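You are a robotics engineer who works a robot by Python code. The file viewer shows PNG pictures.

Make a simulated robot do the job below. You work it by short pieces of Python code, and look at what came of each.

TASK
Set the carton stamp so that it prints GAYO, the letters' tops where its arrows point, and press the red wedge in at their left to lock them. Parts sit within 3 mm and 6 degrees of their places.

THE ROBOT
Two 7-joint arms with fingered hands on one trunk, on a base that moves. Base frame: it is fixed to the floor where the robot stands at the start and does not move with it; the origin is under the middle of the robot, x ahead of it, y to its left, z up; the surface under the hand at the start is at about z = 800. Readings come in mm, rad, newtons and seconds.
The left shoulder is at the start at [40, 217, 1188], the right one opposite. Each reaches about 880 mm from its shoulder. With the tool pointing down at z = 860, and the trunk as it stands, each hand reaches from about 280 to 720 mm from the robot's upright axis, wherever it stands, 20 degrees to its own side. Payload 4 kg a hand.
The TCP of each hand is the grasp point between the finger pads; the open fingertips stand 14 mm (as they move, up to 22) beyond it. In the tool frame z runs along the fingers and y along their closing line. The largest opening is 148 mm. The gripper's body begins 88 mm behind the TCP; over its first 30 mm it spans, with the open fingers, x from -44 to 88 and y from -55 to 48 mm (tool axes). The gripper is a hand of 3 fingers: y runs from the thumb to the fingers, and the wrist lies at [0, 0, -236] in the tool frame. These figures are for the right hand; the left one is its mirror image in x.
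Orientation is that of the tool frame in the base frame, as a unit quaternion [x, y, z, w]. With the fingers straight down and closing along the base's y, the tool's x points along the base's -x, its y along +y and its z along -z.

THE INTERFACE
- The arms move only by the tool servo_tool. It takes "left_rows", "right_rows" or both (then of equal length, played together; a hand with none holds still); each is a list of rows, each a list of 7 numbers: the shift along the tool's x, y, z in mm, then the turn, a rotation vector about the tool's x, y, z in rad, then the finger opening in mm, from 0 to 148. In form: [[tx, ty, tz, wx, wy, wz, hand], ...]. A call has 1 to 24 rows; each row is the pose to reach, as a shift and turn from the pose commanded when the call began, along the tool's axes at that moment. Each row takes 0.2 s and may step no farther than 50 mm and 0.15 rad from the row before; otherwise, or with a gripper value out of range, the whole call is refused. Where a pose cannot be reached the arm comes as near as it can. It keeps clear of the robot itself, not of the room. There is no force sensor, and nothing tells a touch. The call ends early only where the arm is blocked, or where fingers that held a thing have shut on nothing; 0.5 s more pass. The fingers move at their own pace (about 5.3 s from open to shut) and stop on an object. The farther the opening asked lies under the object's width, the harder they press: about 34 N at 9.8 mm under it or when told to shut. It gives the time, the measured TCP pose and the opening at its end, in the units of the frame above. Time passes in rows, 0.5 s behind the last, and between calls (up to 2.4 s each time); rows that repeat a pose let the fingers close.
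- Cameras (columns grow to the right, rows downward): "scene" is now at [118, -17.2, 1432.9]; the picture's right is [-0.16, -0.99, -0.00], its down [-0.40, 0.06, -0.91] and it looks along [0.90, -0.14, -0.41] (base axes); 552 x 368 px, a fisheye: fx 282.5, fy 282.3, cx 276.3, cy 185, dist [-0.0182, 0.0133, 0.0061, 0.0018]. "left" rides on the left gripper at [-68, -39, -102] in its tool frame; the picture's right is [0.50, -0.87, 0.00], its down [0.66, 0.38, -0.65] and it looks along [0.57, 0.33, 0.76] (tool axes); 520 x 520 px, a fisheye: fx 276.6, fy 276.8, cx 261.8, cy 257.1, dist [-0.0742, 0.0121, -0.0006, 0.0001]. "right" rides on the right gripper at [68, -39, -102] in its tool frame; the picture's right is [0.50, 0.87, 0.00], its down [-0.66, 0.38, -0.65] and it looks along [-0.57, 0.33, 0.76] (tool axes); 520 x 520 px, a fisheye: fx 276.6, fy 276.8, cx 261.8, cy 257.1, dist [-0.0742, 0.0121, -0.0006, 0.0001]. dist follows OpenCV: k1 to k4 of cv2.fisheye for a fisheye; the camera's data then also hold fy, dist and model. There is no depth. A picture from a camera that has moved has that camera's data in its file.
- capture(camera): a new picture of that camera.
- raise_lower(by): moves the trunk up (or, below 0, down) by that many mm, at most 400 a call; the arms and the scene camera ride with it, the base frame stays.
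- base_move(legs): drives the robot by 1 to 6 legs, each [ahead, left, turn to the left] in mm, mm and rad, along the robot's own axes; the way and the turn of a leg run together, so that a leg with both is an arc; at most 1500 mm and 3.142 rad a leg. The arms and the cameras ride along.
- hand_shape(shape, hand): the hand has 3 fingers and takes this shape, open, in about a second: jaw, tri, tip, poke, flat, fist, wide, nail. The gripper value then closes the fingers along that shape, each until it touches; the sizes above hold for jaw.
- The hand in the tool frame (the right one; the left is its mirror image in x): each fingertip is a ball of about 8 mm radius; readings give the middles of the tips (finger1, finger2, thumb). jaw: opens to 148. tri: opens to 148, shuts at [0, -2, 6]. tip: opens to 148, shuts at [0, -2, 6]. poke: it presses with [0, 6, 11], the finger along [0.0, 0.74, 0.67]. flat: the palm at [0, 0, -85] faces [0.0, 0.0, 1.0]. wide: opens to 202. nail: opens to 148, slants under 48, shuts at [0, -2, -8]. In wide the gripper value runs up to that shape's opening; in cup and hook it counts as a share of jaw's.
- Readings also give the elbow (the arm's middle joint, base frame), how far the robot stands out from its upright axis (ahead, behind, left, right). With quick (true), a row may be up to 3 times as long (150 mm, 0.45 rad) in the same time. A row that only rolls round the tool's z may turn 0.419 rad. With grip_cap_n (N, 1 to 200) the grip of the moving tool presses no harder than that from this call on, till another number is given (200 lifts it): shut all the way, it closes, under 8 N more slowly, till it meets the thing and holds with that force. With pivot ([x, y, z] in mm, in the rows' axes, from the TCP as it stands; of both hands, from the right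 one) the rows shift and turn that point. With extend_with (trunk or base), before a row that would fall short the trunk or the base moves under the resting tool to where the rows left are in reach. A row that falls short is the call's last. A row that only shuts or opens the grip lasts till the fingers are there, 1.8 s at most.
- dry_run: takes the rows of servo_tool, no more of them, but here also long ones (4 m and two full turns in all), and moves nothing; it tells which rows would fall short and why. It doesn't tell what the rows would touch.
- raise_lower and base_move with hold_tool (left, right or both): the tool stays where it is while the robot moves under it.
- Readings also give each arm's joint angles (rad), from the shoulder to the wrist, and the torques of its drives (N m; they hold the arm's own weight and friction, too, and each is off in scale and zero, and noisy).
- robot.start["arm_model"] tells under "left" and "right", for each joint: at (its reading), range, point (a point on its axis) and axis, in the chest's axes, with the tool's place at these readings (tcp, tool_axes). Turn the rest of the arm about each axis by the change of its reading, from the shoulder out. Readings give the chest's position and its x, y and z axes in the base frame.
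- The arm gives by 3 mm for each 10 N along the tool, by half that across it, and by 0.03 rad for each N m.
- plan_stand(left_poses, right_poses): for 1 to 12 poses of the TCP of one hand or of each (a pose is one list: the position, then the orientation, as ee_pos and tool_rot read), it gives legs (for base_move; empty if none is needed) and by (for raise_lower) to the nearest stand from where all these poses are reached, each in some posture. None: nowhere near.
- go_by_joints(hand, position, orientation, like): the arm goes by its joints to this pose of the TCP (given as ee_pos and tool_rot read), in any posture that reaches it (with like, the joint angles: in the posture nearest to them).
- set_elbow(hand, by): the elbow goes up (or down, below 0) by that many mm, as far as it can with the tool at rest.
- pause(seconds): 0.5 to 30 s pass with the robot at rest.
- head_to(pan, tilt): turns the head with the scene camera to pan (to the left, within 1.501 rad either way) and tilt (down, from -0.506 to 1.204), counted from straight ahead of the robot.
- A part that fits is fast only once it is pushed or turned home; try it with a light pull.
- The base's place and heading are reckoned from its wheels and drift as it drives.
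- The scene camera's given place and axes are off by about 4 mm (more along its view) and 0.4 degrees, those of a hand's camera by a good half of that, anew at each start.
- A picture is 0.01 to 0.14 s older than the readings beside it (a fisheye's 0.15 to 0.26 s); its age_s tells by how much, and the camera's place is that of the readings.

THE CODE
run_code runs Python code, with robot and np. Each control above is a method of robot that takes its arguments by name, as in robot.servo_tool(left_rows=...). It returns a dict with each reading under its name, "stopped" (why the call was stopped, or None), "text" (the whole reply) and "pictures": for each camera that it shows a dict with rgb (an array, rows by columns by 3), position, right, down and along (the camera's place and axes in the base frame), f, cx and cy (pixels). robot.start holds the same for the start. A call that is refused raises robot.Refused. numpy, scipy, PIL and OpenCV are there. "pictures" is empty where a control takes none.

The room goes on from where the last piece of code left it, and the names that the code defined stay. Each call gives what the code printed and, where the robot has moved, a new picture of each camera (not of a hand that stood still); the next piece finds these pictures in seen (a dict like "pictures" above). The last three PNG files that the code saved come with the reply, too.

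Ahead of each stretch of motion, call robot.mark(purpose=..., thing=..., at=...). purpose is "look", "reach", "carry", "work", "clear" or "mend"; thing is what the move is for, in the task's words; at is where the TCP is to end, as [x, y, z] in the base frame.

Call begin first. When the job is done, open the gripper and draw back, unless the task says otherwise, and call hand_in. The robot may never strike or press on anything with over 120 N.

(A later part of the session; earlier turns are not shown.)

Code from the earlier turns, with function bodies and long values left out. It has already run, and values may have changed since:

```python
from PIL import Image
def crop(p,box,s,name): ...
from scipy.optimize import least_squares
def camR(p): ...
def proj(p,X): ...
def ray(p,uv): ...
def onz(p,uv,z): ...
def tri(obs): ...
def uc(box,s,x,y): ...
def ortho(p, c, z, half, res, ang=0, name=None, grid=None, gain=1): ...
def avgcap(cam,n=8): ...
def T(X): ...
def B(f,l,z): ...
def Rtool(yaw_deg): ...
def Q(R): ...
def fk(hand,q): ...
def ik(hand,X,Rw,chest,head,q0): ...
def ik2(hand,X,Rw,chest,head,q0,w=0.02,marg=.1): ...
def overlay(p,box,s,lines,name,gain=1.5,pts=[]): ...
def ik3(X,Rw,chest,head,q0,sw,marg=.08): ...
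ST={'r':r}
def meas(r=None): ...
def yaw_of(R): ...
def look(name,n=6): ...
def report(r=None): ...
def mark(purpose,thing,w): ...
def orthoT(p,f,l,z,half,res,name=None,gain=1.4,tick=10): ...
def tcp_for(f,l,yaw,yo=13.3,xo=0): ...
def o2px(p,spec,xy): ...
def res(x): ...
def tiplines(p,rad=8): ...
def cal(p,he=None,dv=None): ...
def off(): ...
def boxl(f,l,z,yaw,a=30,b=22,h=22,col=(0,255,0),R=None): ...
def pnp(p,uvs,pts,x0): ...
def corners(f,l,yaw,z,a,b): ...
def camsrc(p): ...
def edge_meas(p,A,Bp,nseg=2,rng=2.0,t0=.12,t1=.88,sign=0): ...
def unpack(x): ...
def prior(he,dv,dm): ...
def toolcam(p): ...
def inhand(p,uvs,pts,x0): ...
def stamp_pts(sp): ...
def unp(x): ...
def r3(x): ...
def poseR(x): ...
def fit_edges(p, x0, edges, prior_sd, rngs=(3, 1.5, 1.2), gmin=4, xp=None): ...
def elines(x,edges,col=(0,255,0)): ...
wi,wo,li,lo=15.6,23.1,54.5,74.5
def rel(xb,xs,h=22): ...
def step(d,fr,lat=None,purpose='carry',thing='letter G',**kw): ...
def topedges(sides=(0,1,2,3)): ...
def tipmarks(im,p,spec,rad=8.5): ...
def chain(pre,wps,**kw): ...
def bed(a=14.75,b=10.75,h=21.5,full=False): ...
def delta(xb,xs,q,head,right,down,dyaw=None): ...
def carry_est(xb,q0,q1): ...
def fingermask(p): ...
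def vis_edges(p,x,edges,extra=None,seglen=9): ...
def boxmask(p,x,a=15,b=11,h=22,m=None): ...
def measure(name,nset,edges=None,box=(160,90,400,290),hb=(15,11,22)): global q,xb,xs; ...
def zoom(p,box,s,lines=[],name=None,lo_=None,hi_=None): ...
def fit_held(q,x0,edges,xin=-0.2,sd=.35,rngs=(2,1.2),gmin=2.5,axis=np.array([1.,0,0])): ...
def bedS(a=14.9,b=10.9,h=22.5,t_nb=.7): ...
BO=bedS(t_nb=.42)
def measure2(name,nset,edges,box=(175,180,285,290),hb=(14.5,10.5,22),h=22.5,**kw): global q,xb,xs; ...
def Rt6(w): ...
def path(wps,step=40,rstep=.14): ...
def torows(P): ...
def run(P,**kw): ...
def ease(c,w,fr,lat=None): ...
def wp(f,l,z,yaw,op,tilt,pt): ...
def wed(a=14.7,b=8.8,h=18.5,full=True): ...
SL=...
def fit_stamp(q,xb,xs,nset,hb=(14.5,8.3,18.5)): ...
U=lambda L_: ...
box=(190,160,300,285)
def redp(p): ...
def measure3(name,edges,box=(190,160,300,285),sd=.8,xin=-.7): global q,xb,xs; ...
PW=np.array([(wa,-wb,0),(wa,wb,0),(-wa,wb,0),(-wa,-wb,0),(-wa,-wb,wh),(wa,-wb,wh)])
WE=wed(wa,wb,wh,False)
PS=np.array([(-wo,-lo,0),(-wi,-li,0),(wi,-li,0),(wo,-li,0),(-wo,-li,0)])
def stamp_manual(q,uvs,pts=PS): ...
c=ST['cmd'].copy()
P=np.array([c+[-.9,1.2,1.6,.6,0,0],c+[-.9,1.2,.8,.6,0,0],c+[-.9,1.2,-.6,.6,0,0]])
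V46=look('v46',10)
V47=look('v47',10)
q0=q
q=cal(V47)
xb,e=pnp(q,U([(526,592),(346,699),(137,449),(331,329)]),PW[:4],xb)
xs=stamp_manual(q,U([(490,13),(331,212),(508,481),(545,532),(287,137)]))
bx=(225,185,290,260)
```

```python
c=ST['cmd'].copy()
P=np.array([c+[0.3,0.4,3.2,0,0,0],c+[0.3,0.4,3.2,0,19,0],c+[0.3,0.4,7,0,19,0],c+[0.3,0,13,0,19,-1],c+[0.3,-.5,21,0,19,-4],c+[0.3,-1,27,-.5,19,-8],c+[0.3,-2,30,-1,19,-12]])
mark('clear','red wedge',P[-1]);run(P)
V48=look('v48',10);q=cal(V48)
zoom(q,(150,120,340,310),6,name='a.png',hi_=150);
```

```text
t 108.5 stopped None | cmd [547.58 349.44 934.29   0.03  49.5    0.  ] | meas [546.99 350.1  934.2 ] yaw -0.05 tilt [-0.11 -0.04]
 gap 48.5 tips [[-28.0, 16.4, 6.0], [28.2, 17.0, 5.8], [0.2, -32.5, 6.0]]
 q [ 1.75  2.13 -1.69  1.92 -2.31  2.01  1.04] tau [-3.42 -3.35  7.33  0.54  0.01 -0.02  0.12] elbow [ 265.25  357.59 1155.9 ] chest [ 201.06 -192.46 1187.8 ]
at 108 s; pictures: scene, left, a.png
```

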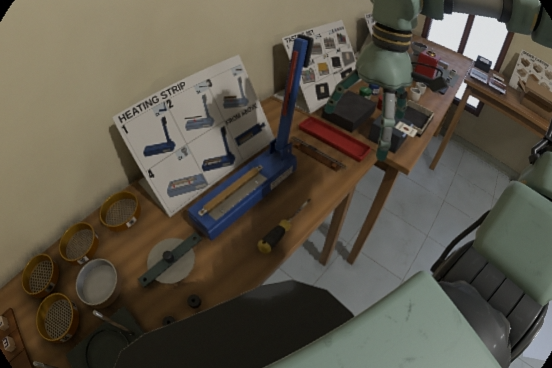

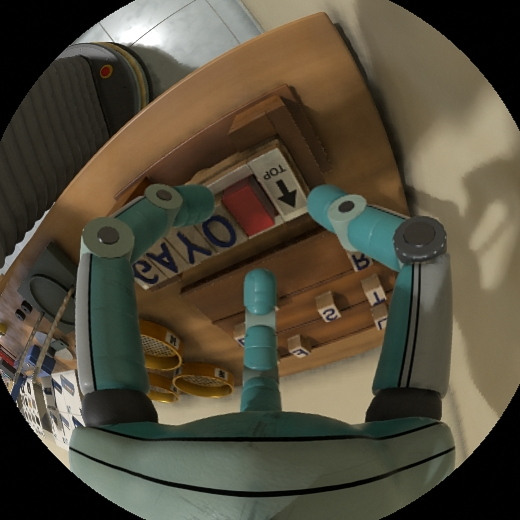

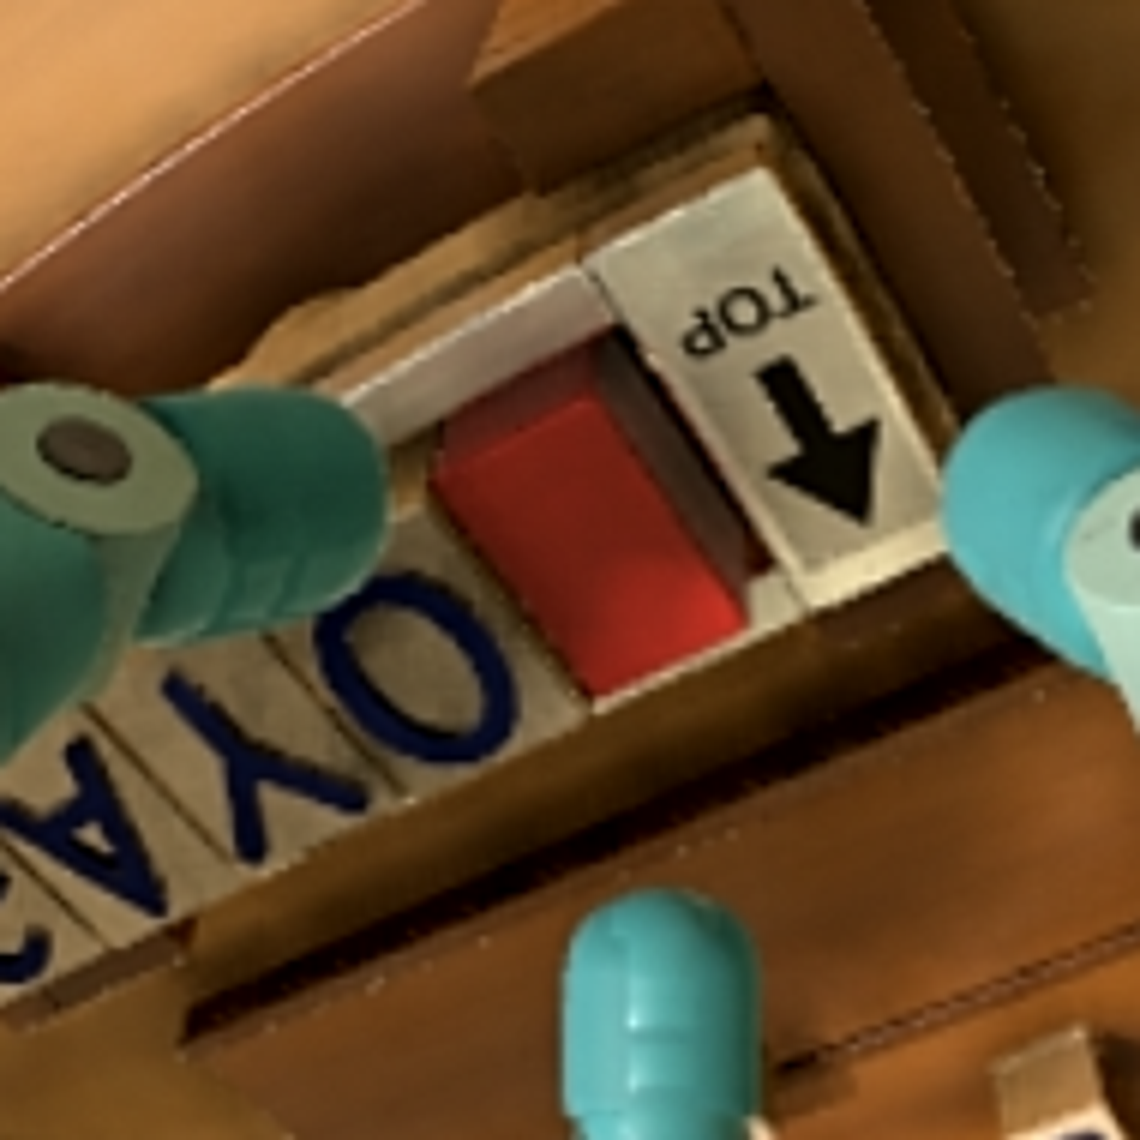

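```python
bz=(150,120)
xs=stamp_manual(q,U([(763,165),(622,320),(776,565),(810,613),(581,264)]))
xw,e=pnp(q,U([(749,622),(595,700),(431,475),(597,390)]),PW[:4],[547,343,902,0,0,0]);print(xw,e)
def wedge_state(q,xs,x0):
    se=[((-wo,-lo,0),(-wo,-30,0),.05,.95,7),((wo,-lo,0),(wo,-42,0),.25,.95,4),((-wo,-lo,0),(wo,-lo,0),.03,.7,5),((-wi,-li,0),(wi,-li,0),.05,.9,4),((-wi,-li,0),(-wi,-35,0),.1,.95,3)]
    xs,n,e=fit_edges(q,xs,se,[2,2,1.5,.3,.2,.2],(2,1.2),xp=[547,299.6,890.5,-.2,0,0]);print('stamp',xs,n,e)
    ed=[WE[0],WE[2],WE[3]];x0=np.array(x0);x0[4:]=0
    xp=np.r_[xs[0]+.15,x0[1:]];x,n,e=fit_edges(q,x0,ed,[.4,2,3,1,.7,.7],(2,1.2),gmin=2,xp=xp);print('wedge',x,n,e);rel(x,xs,18.5);return xs,x
xs,xw=wedge_state(q,xs,xw)
overlay(q,(150,120,340,310),5,elines(xw,WE)+elines(xs,SL,(0,255,255)),'a.png');
c=ST['cmd'].copy();p_,_=meas()
tgt=np.array([xw[0],xw[1]+4.6,xw[2]+14.3+7]);d=np.r_[tgt-T(p_),0,-c[4],0];print(d)
P=np.array([c+d*f for f in np.linspace(0,1,10)[1:]]);P[:,4]=0
mark('reach','red wedge',P[-1]);run(P,grip_cap_n=200)
V49=look('v49');q=cal(V49)
overlay(q,(150,120,340,310),5,elines(xw,WE)+tiplines(q),'b.png');
```

```text
stamp corners [547.56 299.22 890.55  -0.03  -0.    -0.05] 0.6596049896875797
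[546.93 342.32 902.22  -1.36  -3.02   1.37] 0.33931855770663333
stamp [546.84 299.43 891.14  -0.24   0.09  -0.3 ] 23 0.28041002137472343
wedge [547.17 341.85 902.32  -0.64  -0.04   0.42] 8 0.05399206639523929
in stamp axes (head,right,down): top [  0.21 -42.45 -11.11] bottom [ -0.02 -42.4    7.39] yaw -0.39 roll -0.14 pitch 0.72
[  0.18  -3.65 -10.58   0.   -49.5    0.  ]
t 110.9 stopped None | cmd [547.77 345.79 923.72   0.03   0.     0.  ] | meas [548.87 346.41 923.2 ] yaw -0.05 tilt [-0.11 -0.04]
 gap 0.1 tips [[-6.9, 4.1, 7.2], [7.1, 4.5, 6.5], [0.1, -6.3, 6.8]]
 q [ 1.77  2.13 -1.73  1.93 -2.32  1.98  1.07] tau [-3.45 -3.67  6.95  0.89 -0.06 -0.09  0.13] elbow [ 266.57  356.89 1148.2 ] chest [ 200.99 -192.53 1187.8 ]
at 111 s; pictures: scene, left, a.png, b.png
```

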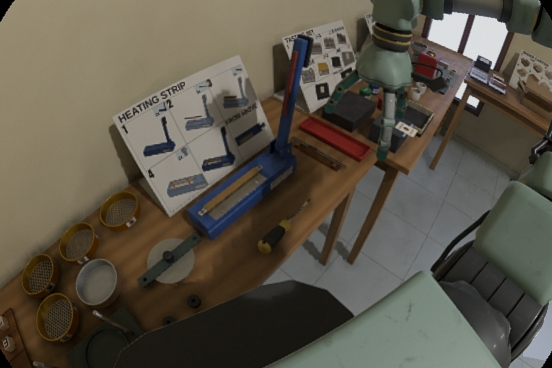

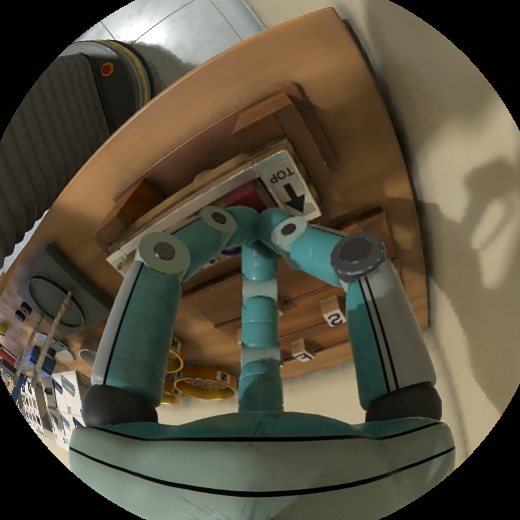

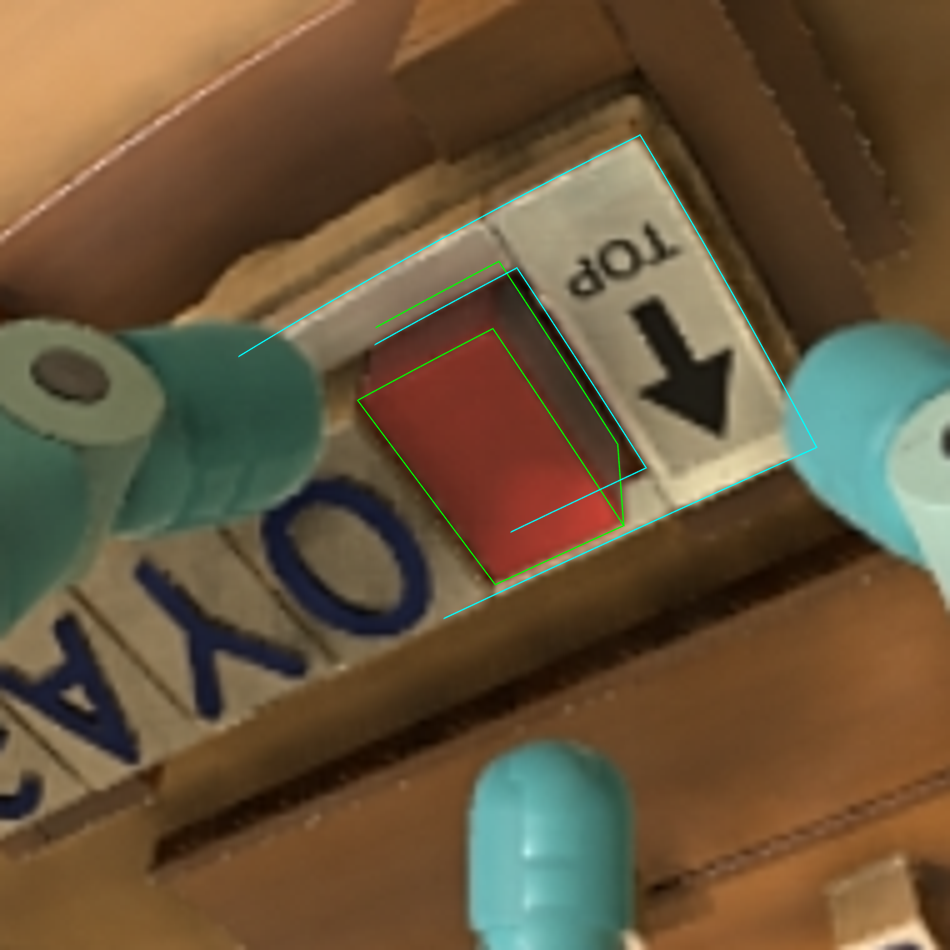

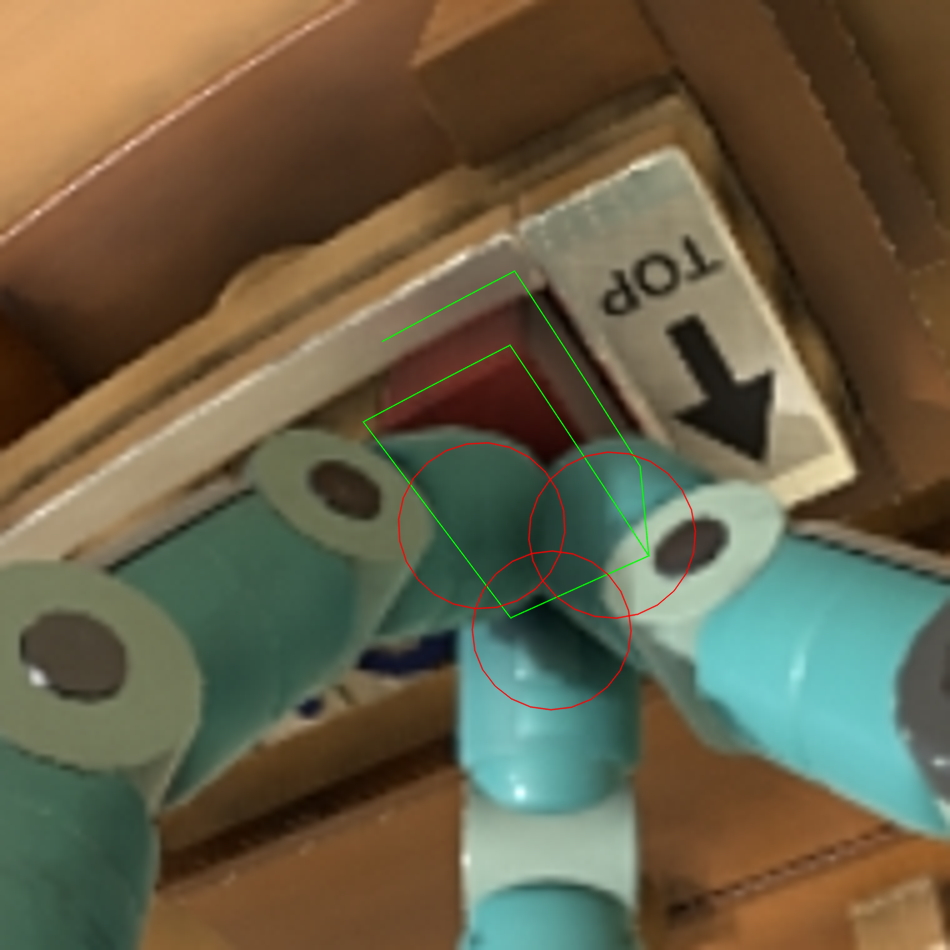

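```python
def force(r,r0):
    qj=np.array(r['left_joint angles']);p0,_,_=fk('left',qj);J=np.array([(fk('left',qj+np.eye(7)[i]*1e-4)[0]-p0)/1e-4/1000 for i in range(7)])
    f=np.linalg.lstsq(J,np.array(r['left_joint torques'])-np.array(r0['left_joint torques']),rcond=None)[0];return T(np.array(r['chest axes']).T@f)
r0=ST['r'];c=ST['cmd'].copy()
P=np.array([c+[-.4,dl,dz,0,0,0] for dl,dz in [(1.2,-2.5),(1.3,-5),(1.5,-6.6),(2.3,-7.4),(3.0,-8),(3.0,-10),(3.0,-12.5),(3.0,-15)]])
mark('work','red wedge',P[-1]);r=run(P);print('force',force(r,r0))
V50=look('v50');q50=cal(V50)
Image.fromarray(np.hstack([zoom(q,(200,140,330,250),5,hi_=150),zoom(q50,(200,140,330,250),5,hi_=150)])).save('a.png')
```

```text
t 113.4 stopped None | cmd [547.37 348.79 908.72   0.03   0.     0.  ] | meas [546.7  349.97 914.8 ] yaw 0.05 tilt [ 0.26 -0.02]
 gap 0.1 tips [[-6.8, 3.9, 6.8], [6.6, 3.0, 5.4], [0.0, -6.3, 6.0]]
 q [ 1.78  2.14 -1.76  1.91 -2.31  1.94  1.07] tau [-5.01 -3.87  1.92  0.83  0.42  0.04  0.15] elbow [ 265.77  356.57 1149.7 ] chest [ 198.95 -193.71 1187.9 ]
force [  2.3   -2.45 -17.94]
at 113 s; pictures: scene, left, a.png
```

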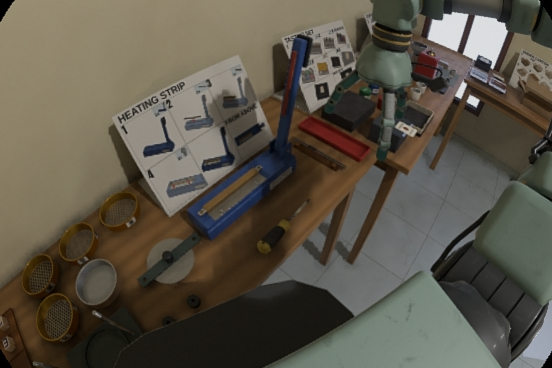

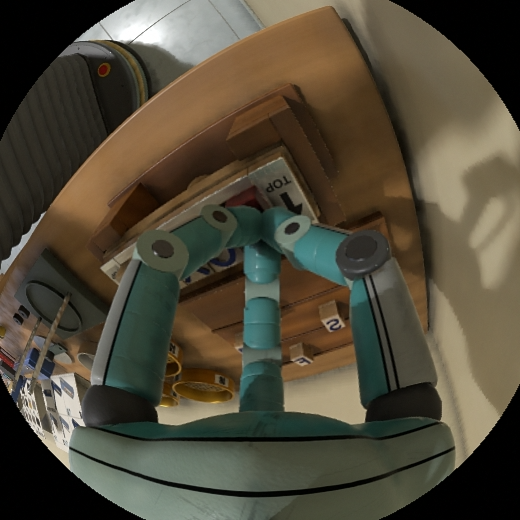

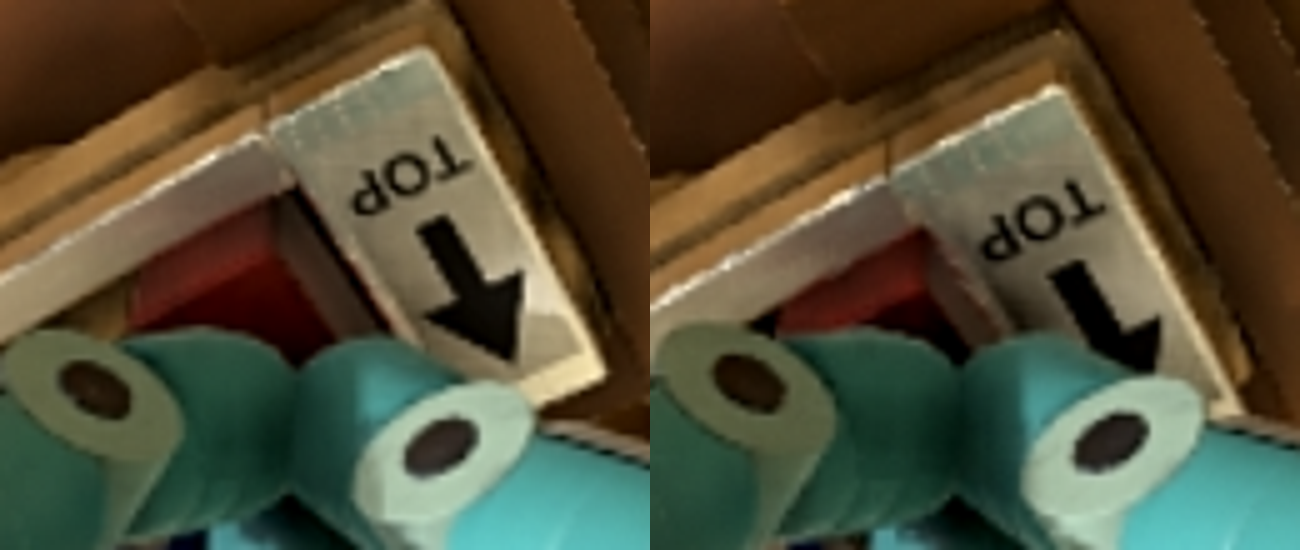

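```python
def wedge_h(q,box,s,stamp_uv,top_uv):
    UU=lambda L_:[uc(box,s,*a) for a in L_]
    x=stamp_manual(q,UU(stamp_uv),PS[[0,1,4]])
    se=[((-wo,-lo,0),(-wo,10,0),.03,.95,10),((-wo,-lo,0),(wo,-lo,0),.03,.8,5),((-wi,-li,0),(-wi,-37,0),.1,.95,3)]
    x,n,e=fit_edges(q,x,se,[2,2,.5,.3,.2,.2],(2,1.2),xp=[547,299.6,890.8,-.2,0,0]);Rs=poseR(x)
    o=Rs.T@(q['position']-B(*x[:3]))
    for uv in UU(top_uv):
        d=Rs.T@ray(q,uv);print('  top edge',o+d*(-14.9-o[0])/d[0])
    return x
print(wedge_h(q,(200,140),5,[(425,45),(298,185),(264,131)],[(272,255),(160,314)]))
print(wedge_h(q50,(200,140),5,[(406,85),(271,226),(237,176)],[(275,287),(190,330)]))
c=ST['cmd'].copy()
P=np.array([c+[0,-.3*k,-2*k,0,0,0] for k in (1,2,3)])
mark('work','red wedge',P[-1]);r=run(P);print('force',force(r,r0))
V51=look('v51');q51=cal(V51)
Image.fromarray(np.hstack([zoom(q50,(200,140,330,250),5,hi_=110),zoom(q51,(200,140,330,250),5,hi_=110)])).save('a.png')
```

```text
stamp corners [549.31 299.63 888.67  -0.09  -0.04  -0.01] 0.6646328947699089
  top edge [-14.9  -51.77 -13.24]
  top edge [-14.9  -38.57 -13.3 ]
[548.15 299.84 890.61  -0.16  -0.07   0.01]
stamp corners [547.49 300.04 887.64  -0.15  -0.04  -0.  ] 0.646817673208659
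  top edge [-14.9  -54.83 -11.81]
  top edge [-14.9  -45.3  -11.62]
[546.32 300.79 890.47  -0.02  -0.12   0.01]
t 114.7 stopped None | cmd [547.37 347.89 902.72   0.03   0.     0.  ] | meas [547.89 346.59 912.8 ] yaw 0.05 tilt [0.36 0.02]
 gap 1.9 tips [[-4.5, 1.2, 2.8], [5.0, 2.3, 3.3], [-0.4, -6.3, 5.3]]
 q [ 1.79  2.14 -1.78  1.91 -2.31  1.93  1.08] tau [-5.52 -3.06 -0.64  1.48  0.77 -0.02  0.19] elbow [ 265.62  357.78 1146.2 ] chest [ 200.08 -195.39 1188.4 ]
force [  1.98  -4.46 -25.58]
at 115 s; pictures: scene, a.png
```

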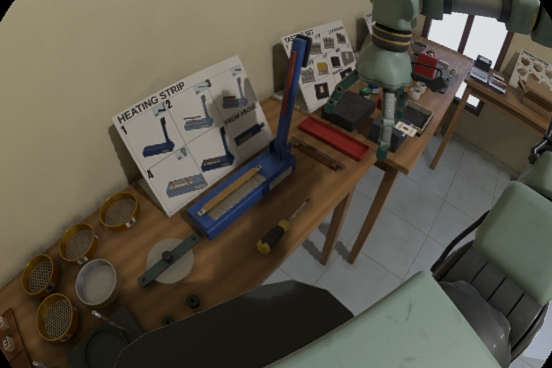

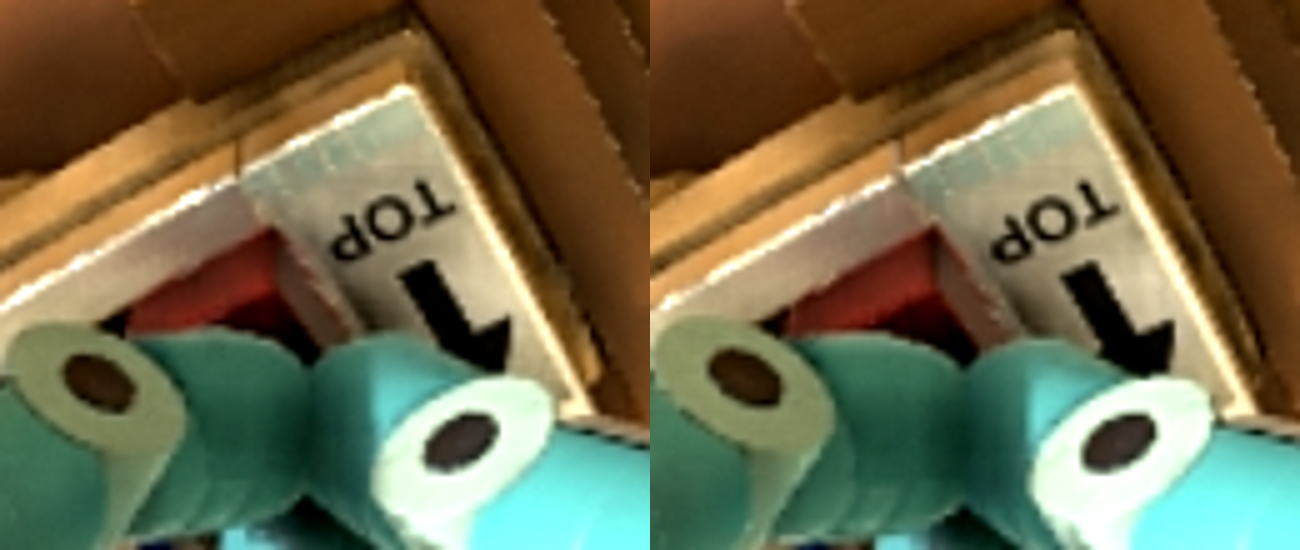

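```python
print(wedge_h(q51,(200,140),5,[(421,83),(283,224),(249,174)],[(287,281),(200,323)]))
c=ST['cmd'].copy()
P=np.array([c+[0,dl,dz,0,op,0] for dl,dz,op in [(0,5,0),(0,10,0),(0,15,0),(.5,20,0),(1.5,24,50),(2.5,27,50),(3.5,29,50),(4.5,30.5,50),(5.5,31.5,50)]])
P=np.vstack([P,P[-1]+[1,0,0,0,0,0],P[-1]+[2,0,0,0,0,0]])
mark('clear','red wedge',P[-1]);r=run(P)
V52=look('v52',10);q=cal(V52)
zoom(q,(150,120,340,310),6,name='a.png',hi_=150);
```

```text
stamp corners [548.44 298.29 887.42  -0.2   -0.04   0.  ] 0.8131008128971473
  top edge [-14.9  -54.77 -10.12]
  top edge [-14.9  -45.08  -9.56]
[547.34 298.87 890.48  -0.06  -0.12   0.01]
t 117.2 stopped None | cmd [549.37 353.39 934.22   0.03  50.     0.  ] | meas [548.62 353.35 933.5 ] yaw -0.05 tilt [-0.07 -0.15]
 gap 49.9 tips [[-28.2, 16.5, 5.8], [28.6, 16.4, 6.2], [0.3, -32.6, 6.6]]
 q [ 1.74  2.13 -1.68  1.9  -2.31  2.    1.03] tau [-4.28 -3.92  7.53  0.39 -0.05 -0.01  0.18] elbow [ 267.09  358.99 1158.  ] chest [ 202.25 -192.87 1186.5 ]
at 117 s; pictures: scene, left, a.png
```

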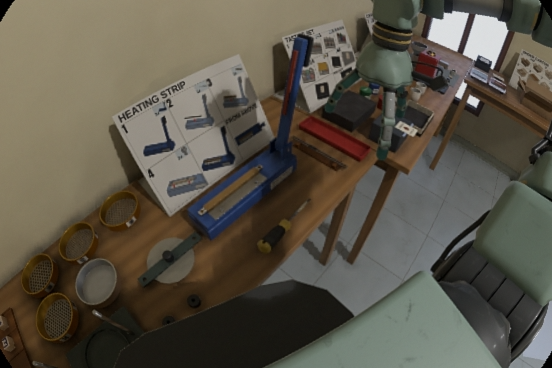

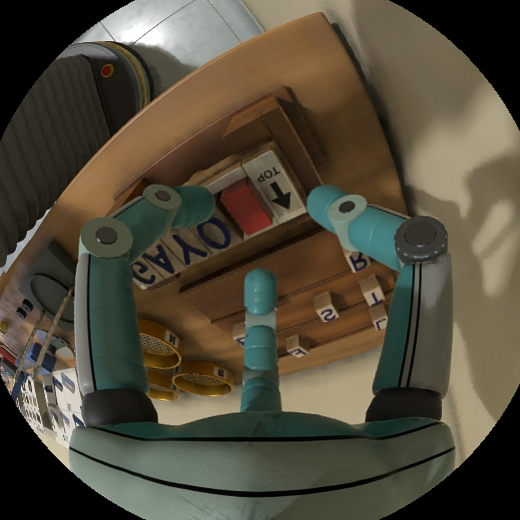

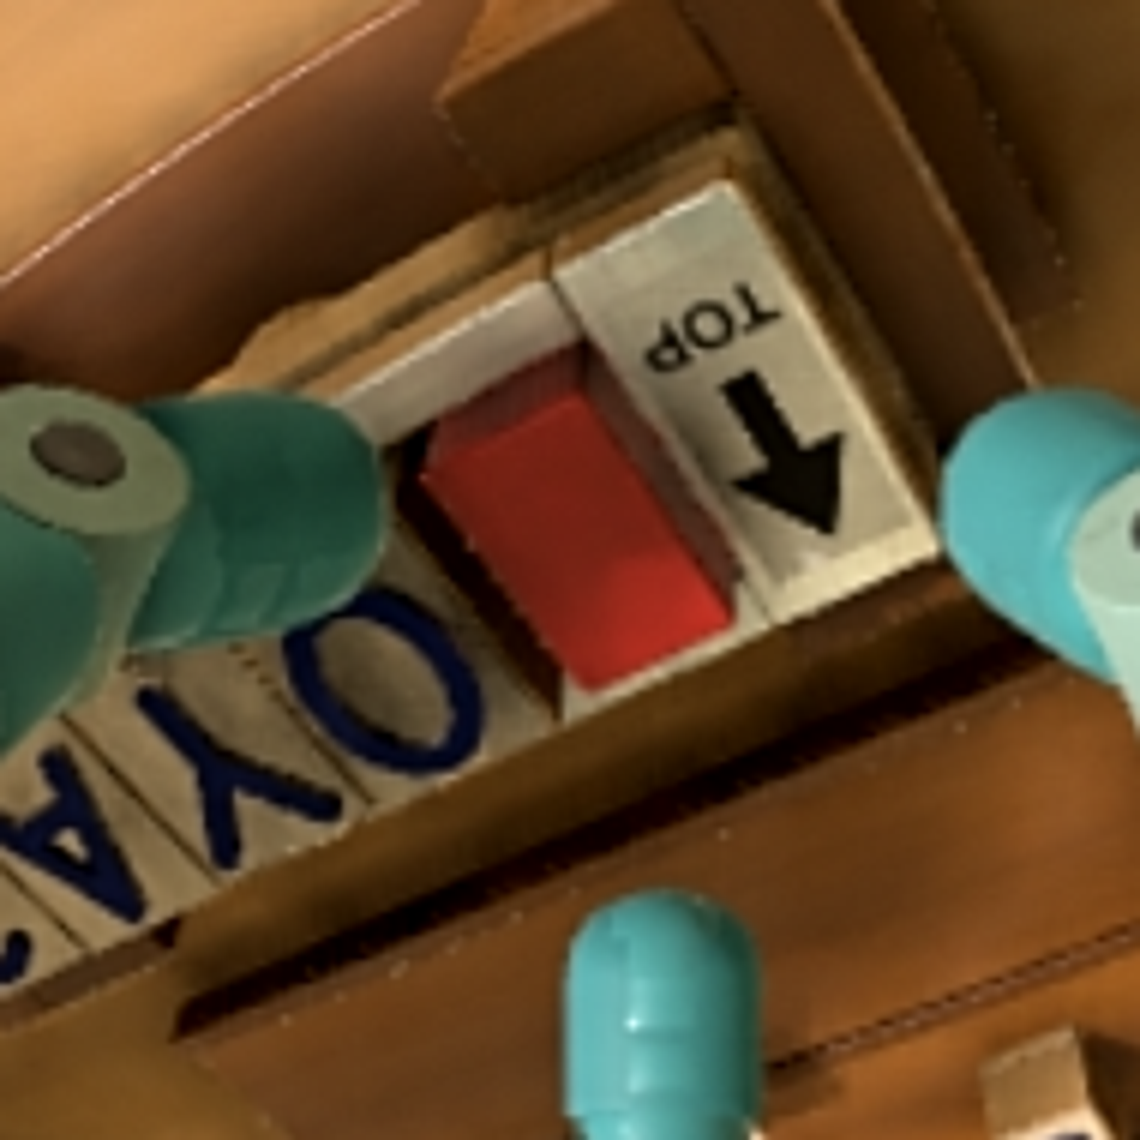

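```python
xs48,xw48=xs.copy(),xw.copy()
xs=stamp_manual(q,U([(728,179),(586,338),(742,583),(776,628),(546,279)]))
xw,e=pnp(q,U([(736,619),(583,695),(420,477),(584,392)]),PW[:4],[547,345,902,0,0,0]);print(xw,e)
xs,xw=wedge_state(q,xs,xw)
xo=fit_edges(q,[xs[0]+.1,xs[1]+23,xs[2]+13.3,0,0,0],[BO[0],BO[2]],[.3,2,3,1,.3,.3],(2.5,1.2),gmin=2)[0];rel(xo,xs,22.5)
a=orthoT(cal(V48),xs48[0],xs48[1]+35,xs48[2]+11,(50,28),10,gain=1.8);b=orthoT(q,xs[0],xs[1]+35,xs[2]+11,(50,28),10,gain=1.8)
Image.fromarray(np.vstack([a,b])).save('a.png')
```

```text
stamp corners [548.24 298.89 891.25  -0.25   0.    -0.06] 0.9050571742333489
[548.43 344.19 900.5   -1.43  -2.67   2.83] 0.2530561093748531
stamp [548.32 298.97 890.15  -0.22   0.1   -0.31] 23 0.3707331382453145
wedge [548.39 343.84 900.71  -0.82  -0.02  -0.03] 8 0.14326405137486128
in stamp axes (head,right,down): top [ -0.04 -44.9  -10.49] bottom [ -0.13 -44.86   8.01] yaw -0.60 roll -0.12 pitch 0.29
in stamp axes (head,right,down): top [  0.11 -23.19 -14.1 ] bottom [ -0.01 -23.15   8.4 ] yaw -0.20 roll -0.09 pitch 0.30
at 117 s; pictures: a.png
```

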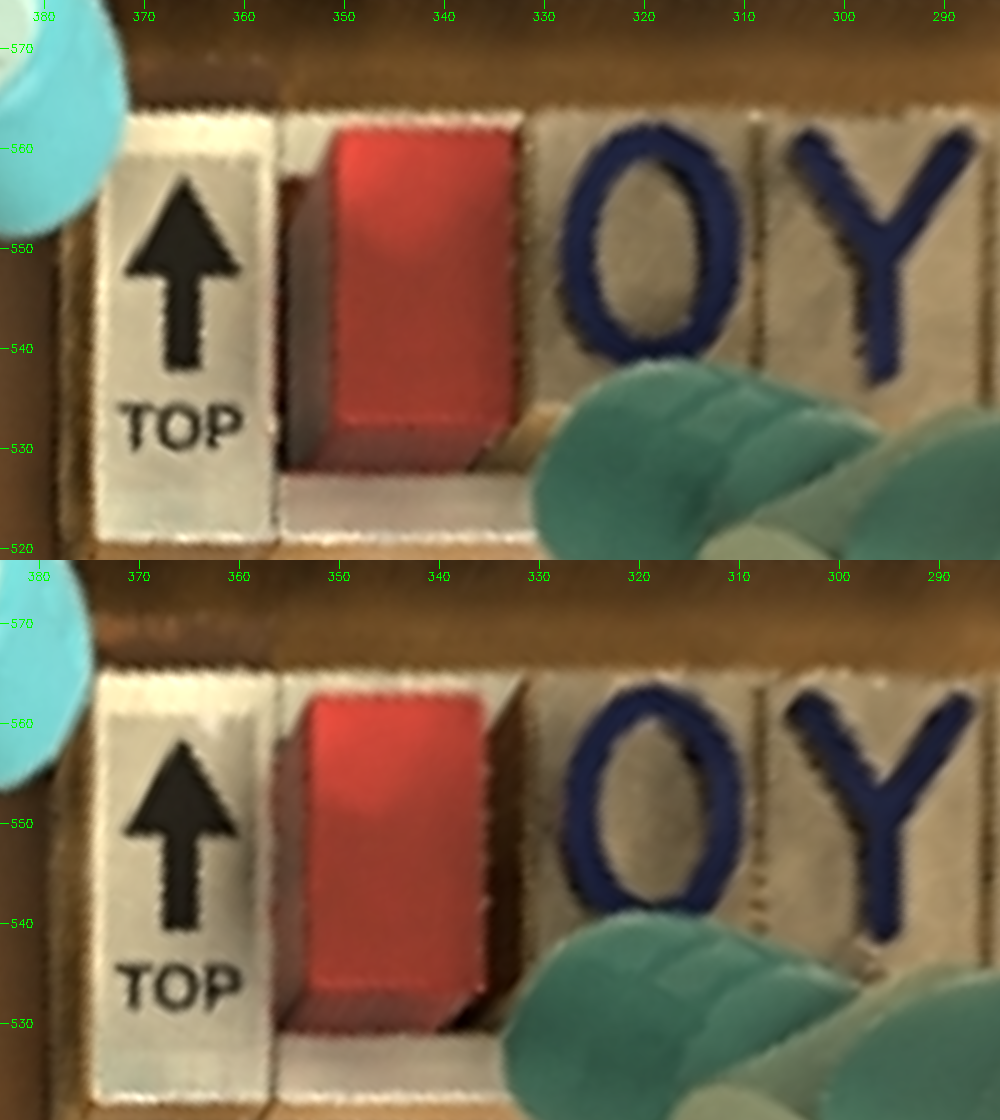

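```python
xs52,xw52=xs.copy(),xw.copy()
c=ST['cmd'].copy();p_,_=meas()
tgt=np.array([xw[0]-.2,xw[1]+12.3,xs[2]+15.0]);w=c+np.r_[tgt-T(p_),-.3,0,0];print(w)
P=ease(c,w,[.2,.42,.62,.79,.92,1],.42)
mark('reach','red wedge',P[-1]);r1=run(P,grip_cap_n=15);print(force(r1,r0))
V53=look('v53')
c=ST['cmd'].copy();c[4]=30
r2=run(np.array([c,c,c]));print(force(r2,r0))
V54=look('v54',10)
box=(190,150,310,290)
Image.fromarray(np.hstack([zoom(cal(V53),box,5.5,hi_=130),zoom(cal(V54),box,5.5,hi_=130)])).save('a.png')
```

```text
[548.94 356.18 905.86  -0.27  50.     0.  ]
t 118.7 stopped None | cmd [548.94 356.18 905.86  -0.27  50.     0.  ] | meas [548.4  357.75 906.2 ] yaw -0.05 tilt [-0.07 -0.15]
 gap 49.9 tips [[-28.2, 16.5, 5.8], [28.6, 16.4, 6.2], [0.3, -32.6, 6.6]]
 q [ 1.78  2.13 -1.78  1.88 -2.3   1.92  1.06] tau [-3.21 -4.64  6.72  0.95 -0.08 -0.16  0.18] elbow [ 267.78  358.68 1147.1 ] chest [ 202.25 -192.87 1186.5 ]
[ 2.18 -0.62 -2.25]
t 121.0 stopped None | cmd [548.94 356.18 905.86  -0.27  30.     0.  ] | meas [547.99 358.06 906.4 ] yaw -0.52 tilt [ 0.04 -0.11]
 gap 29.2 tips [[-22.1, 14.2, 6.9], [21.1, 12.5, 7.1], [0.3, -23.1, 6.2]]
 q [ 1.78  2.13 -1.78  1.88 -2.3   1.92  1.05] tau [-3.82 -3.97  6.27  1.12  0.14 -0.06  0.15] elbow [ 267.78  358.68 1147.1 ] chest [ 202.03 -192.93 1186.5 ]
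[ 0.37 -1.   -2.42]
at 121 s; pictures: scene, left, a.png
```

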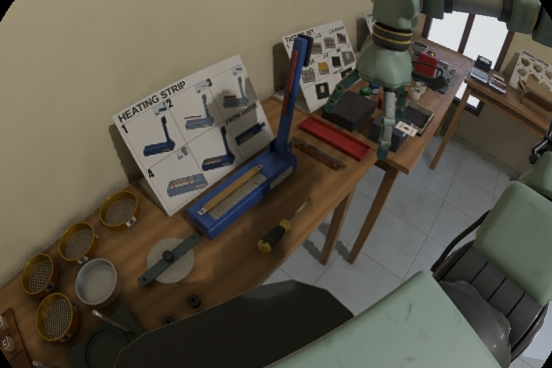

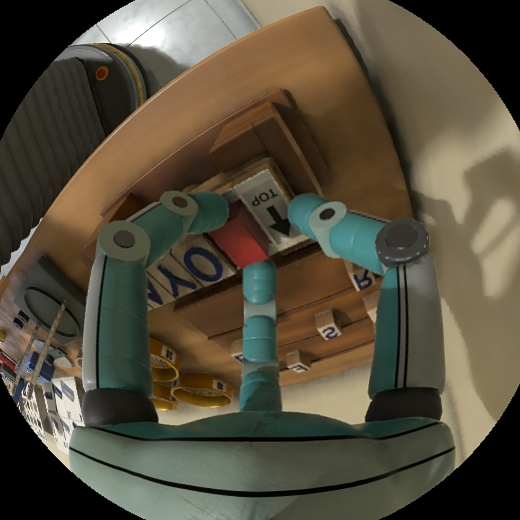

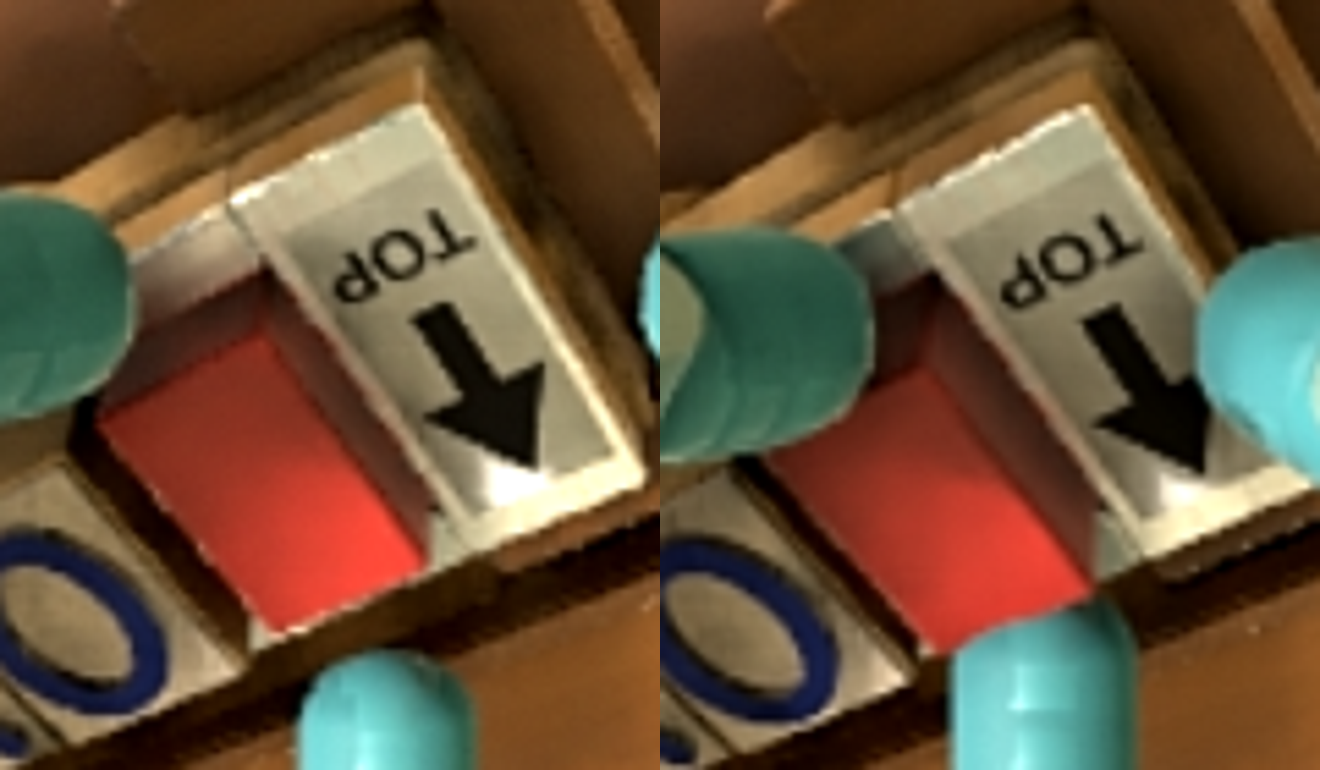

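```python
U5=lambda L_:[uc((190,150),5.5,*a) for a in L_]
q53,q54=cal(V53),cal(V54)
x53=stamp_manual(q53,U5([(422,102),(270,262),(439,507),(473,554),(229,201)]));w53,e=pnp(q53,U5([(429,564),(272,641),(97,421),(263,329)]),PW[:4],xw);print(e);rel(w53,x53,18.5)
x54=stamp_manual(q54,U5([(429,105),(276,270),(448,508),(483,557),(236,208)]));w54,e=pnp(q54,U5([(433,590),(272,662),(263,363)]),PW[[0,1,3]],xw) if False else (None,0)
def fixed_fit(q,xs,uvs,pts,sd=(.5,3,5,2,4,3)):
    xp=np.array([xs[0]+.15,xs[1]+45,xs[2]+10,xs[3],0,0]);rs=lambda x:np.r_[((proj(q,B(*x[:3])+pts@poseR(x).T)-uvs)/.4).ravel(),(x-xp)/np.array(sd)]
    s=least_squares(rs,xp);rel(s.x,xs,18.5);return s.x
w53=fixed_fit(q53,x53,U5([(429,564),(272,641),(97,421),(263,329)]),PW[:4])
w54=fixed_fit(q54,x54,U5([(433,590),(272,662),(263,363),(101,449)]),PW[[0,1,3,2]])
a=orthoT(q53,x53[0],x53[1]+40,x53[2]+10,(45,28),10,gain=1.8);b=orthoT(q54,x54[0],x54[1]+40,x54[2]+10,(45,28),10,gain=1.8)
Image.fromarray(np.vstack([a,b])).save('a.png')
```

```text
stamp corners [547.17 300.28 888.46  -0.39   0.01  -0.08] 0.7446817614076053
0.11249767584106962
in stamp axes (head,right,down): top [  0.63 -44.61  -9.12] bottom [  0.92 -43.     9.31] yaw -0.62 roll -4.99 pitch -0.85
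stamp corners [547.64 301.06 888.76  -0.29  -0.01  -0.03] 0.6133870552366147
in stamp axes (head,right,down): top [  0.12 -45.01  -9.98] bottom [  0.21 -43.62   8.47] yaw -0.70 roll -4.31 pitch -0.26
in stamp axes (head,right,down): top [  0.62 -44.02 -12.08] bottom [  0.23 -43.46   6.41] yaw -1.36 roll -1.73 pitch 1.21
at 121 s; pictures: a.png
```

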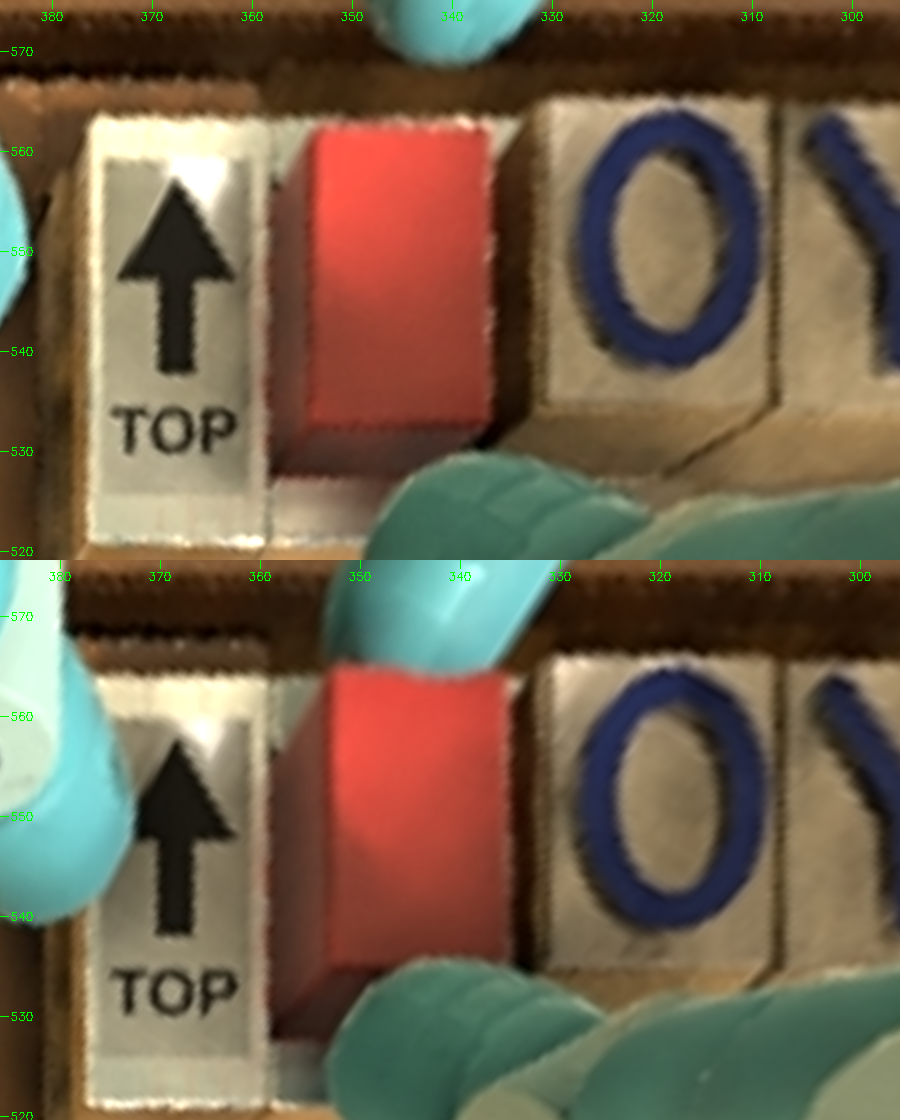

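```python
r3=step([0,0.3,4,0,0,0],[.3,.65,1],purpose='work',thing='red wedge');print(force(r3,r2))
V55=look('v55',10);q55=cal(V55)
Image.fromarray(np.hstack([zoom(q54,box,5.5,hi_=130),zoom(q55,box,5.5,hi_=130)])).save('a.png')
```

```text
t 122.4 stopped None | cmd [548.94 356.48 909.86  -0.27  30.     0.  ] | meas [548.16 357.27 908.8 ] yaw -0.52 tilt [-0.07 -0.15]
 gap 30.6 tips [[-21.4, 12.4, 5.6], [21.3, 12.1, 6.1], [0.3, -23.1, 6.2]]
 q [ 1.81  2.14 -1.79  1.88 -2.33  1.95  1.03] tau [-3.17 -5.3   7.29  1.11 -0.14 -0.08  0.19] elbow [ 267.78  355.42 1142.7 ] chest [ 201.34 -192.61 1189.9 ]
[2.32 0.08 1.78]
at 122 s; pictures: scene, a.png
```

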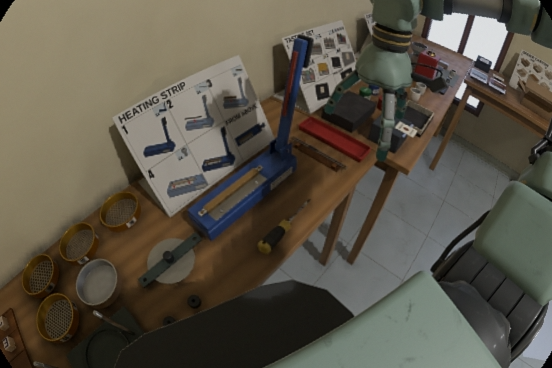

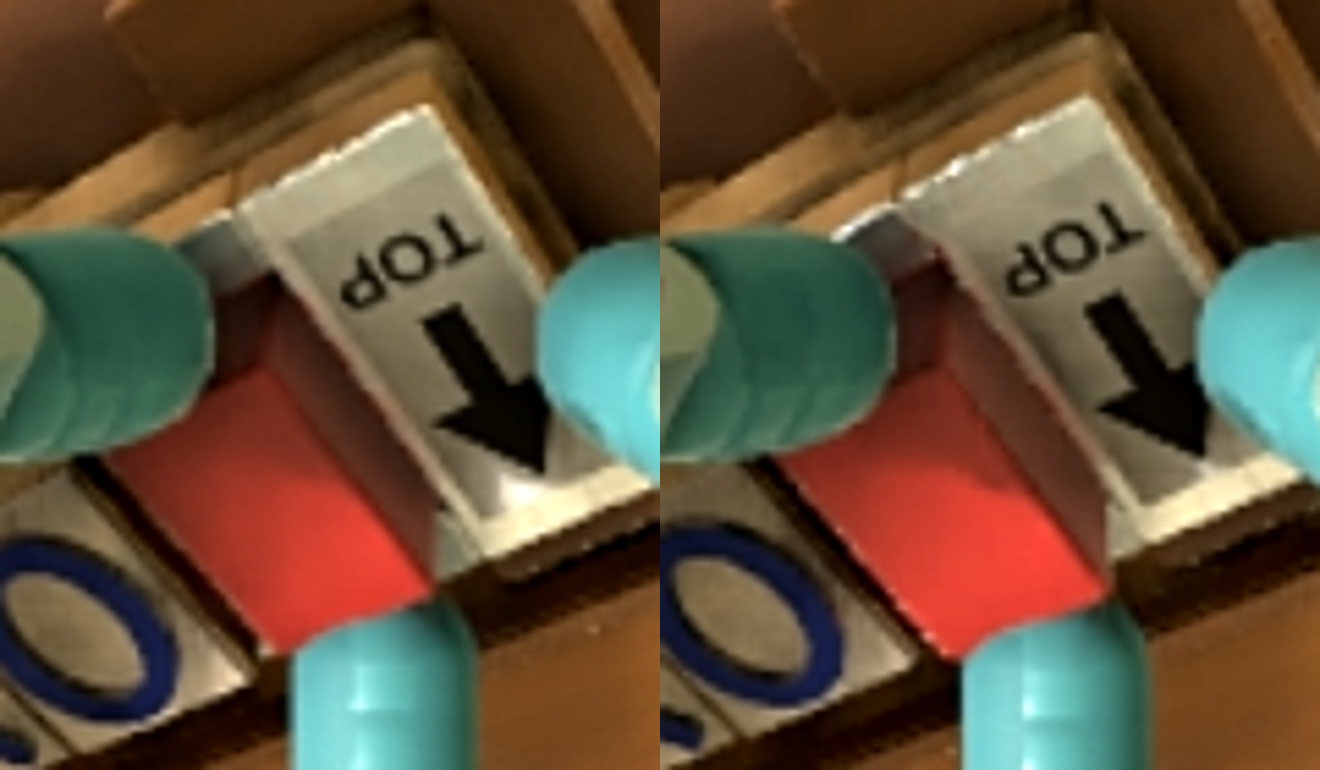

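```python
step([0,-0.8,17,0,0,0],[.12,.28,.48,.68,.86,1],.28,purpose='mend',thing='red wedge')
V56=look('v56',10);q=cal(V56)
Image.fromarray(zoom(q,(190,130,310,300),6,hi_=150)).save('a.png')
```

```text
t 124.2 stopped None | cmd [548.94 355.68 926.86  -0.27  30.     0.  ] | meas [549.36 355.66 925.2 ] yaw -0.52 tilt [-0.07 -0.15]
 gap 30.1 tips [[-20.8, 11.3, 6.2], [21.3, 12.1, 6.1], [0.3, -23.1, 6.2]]
 q [ 1.77  2.13 -1.72  1.89 -2.32  1.99  1.02] tau [-4.11 -4.53  7.41  1.03 -0.03 -0.02  0.11] elbow [ 266.68  360.92 1152.  ] chest [ 201.41 -192.55 1189.9 ]
at 124 s; pictures: scene, left, a.png
```

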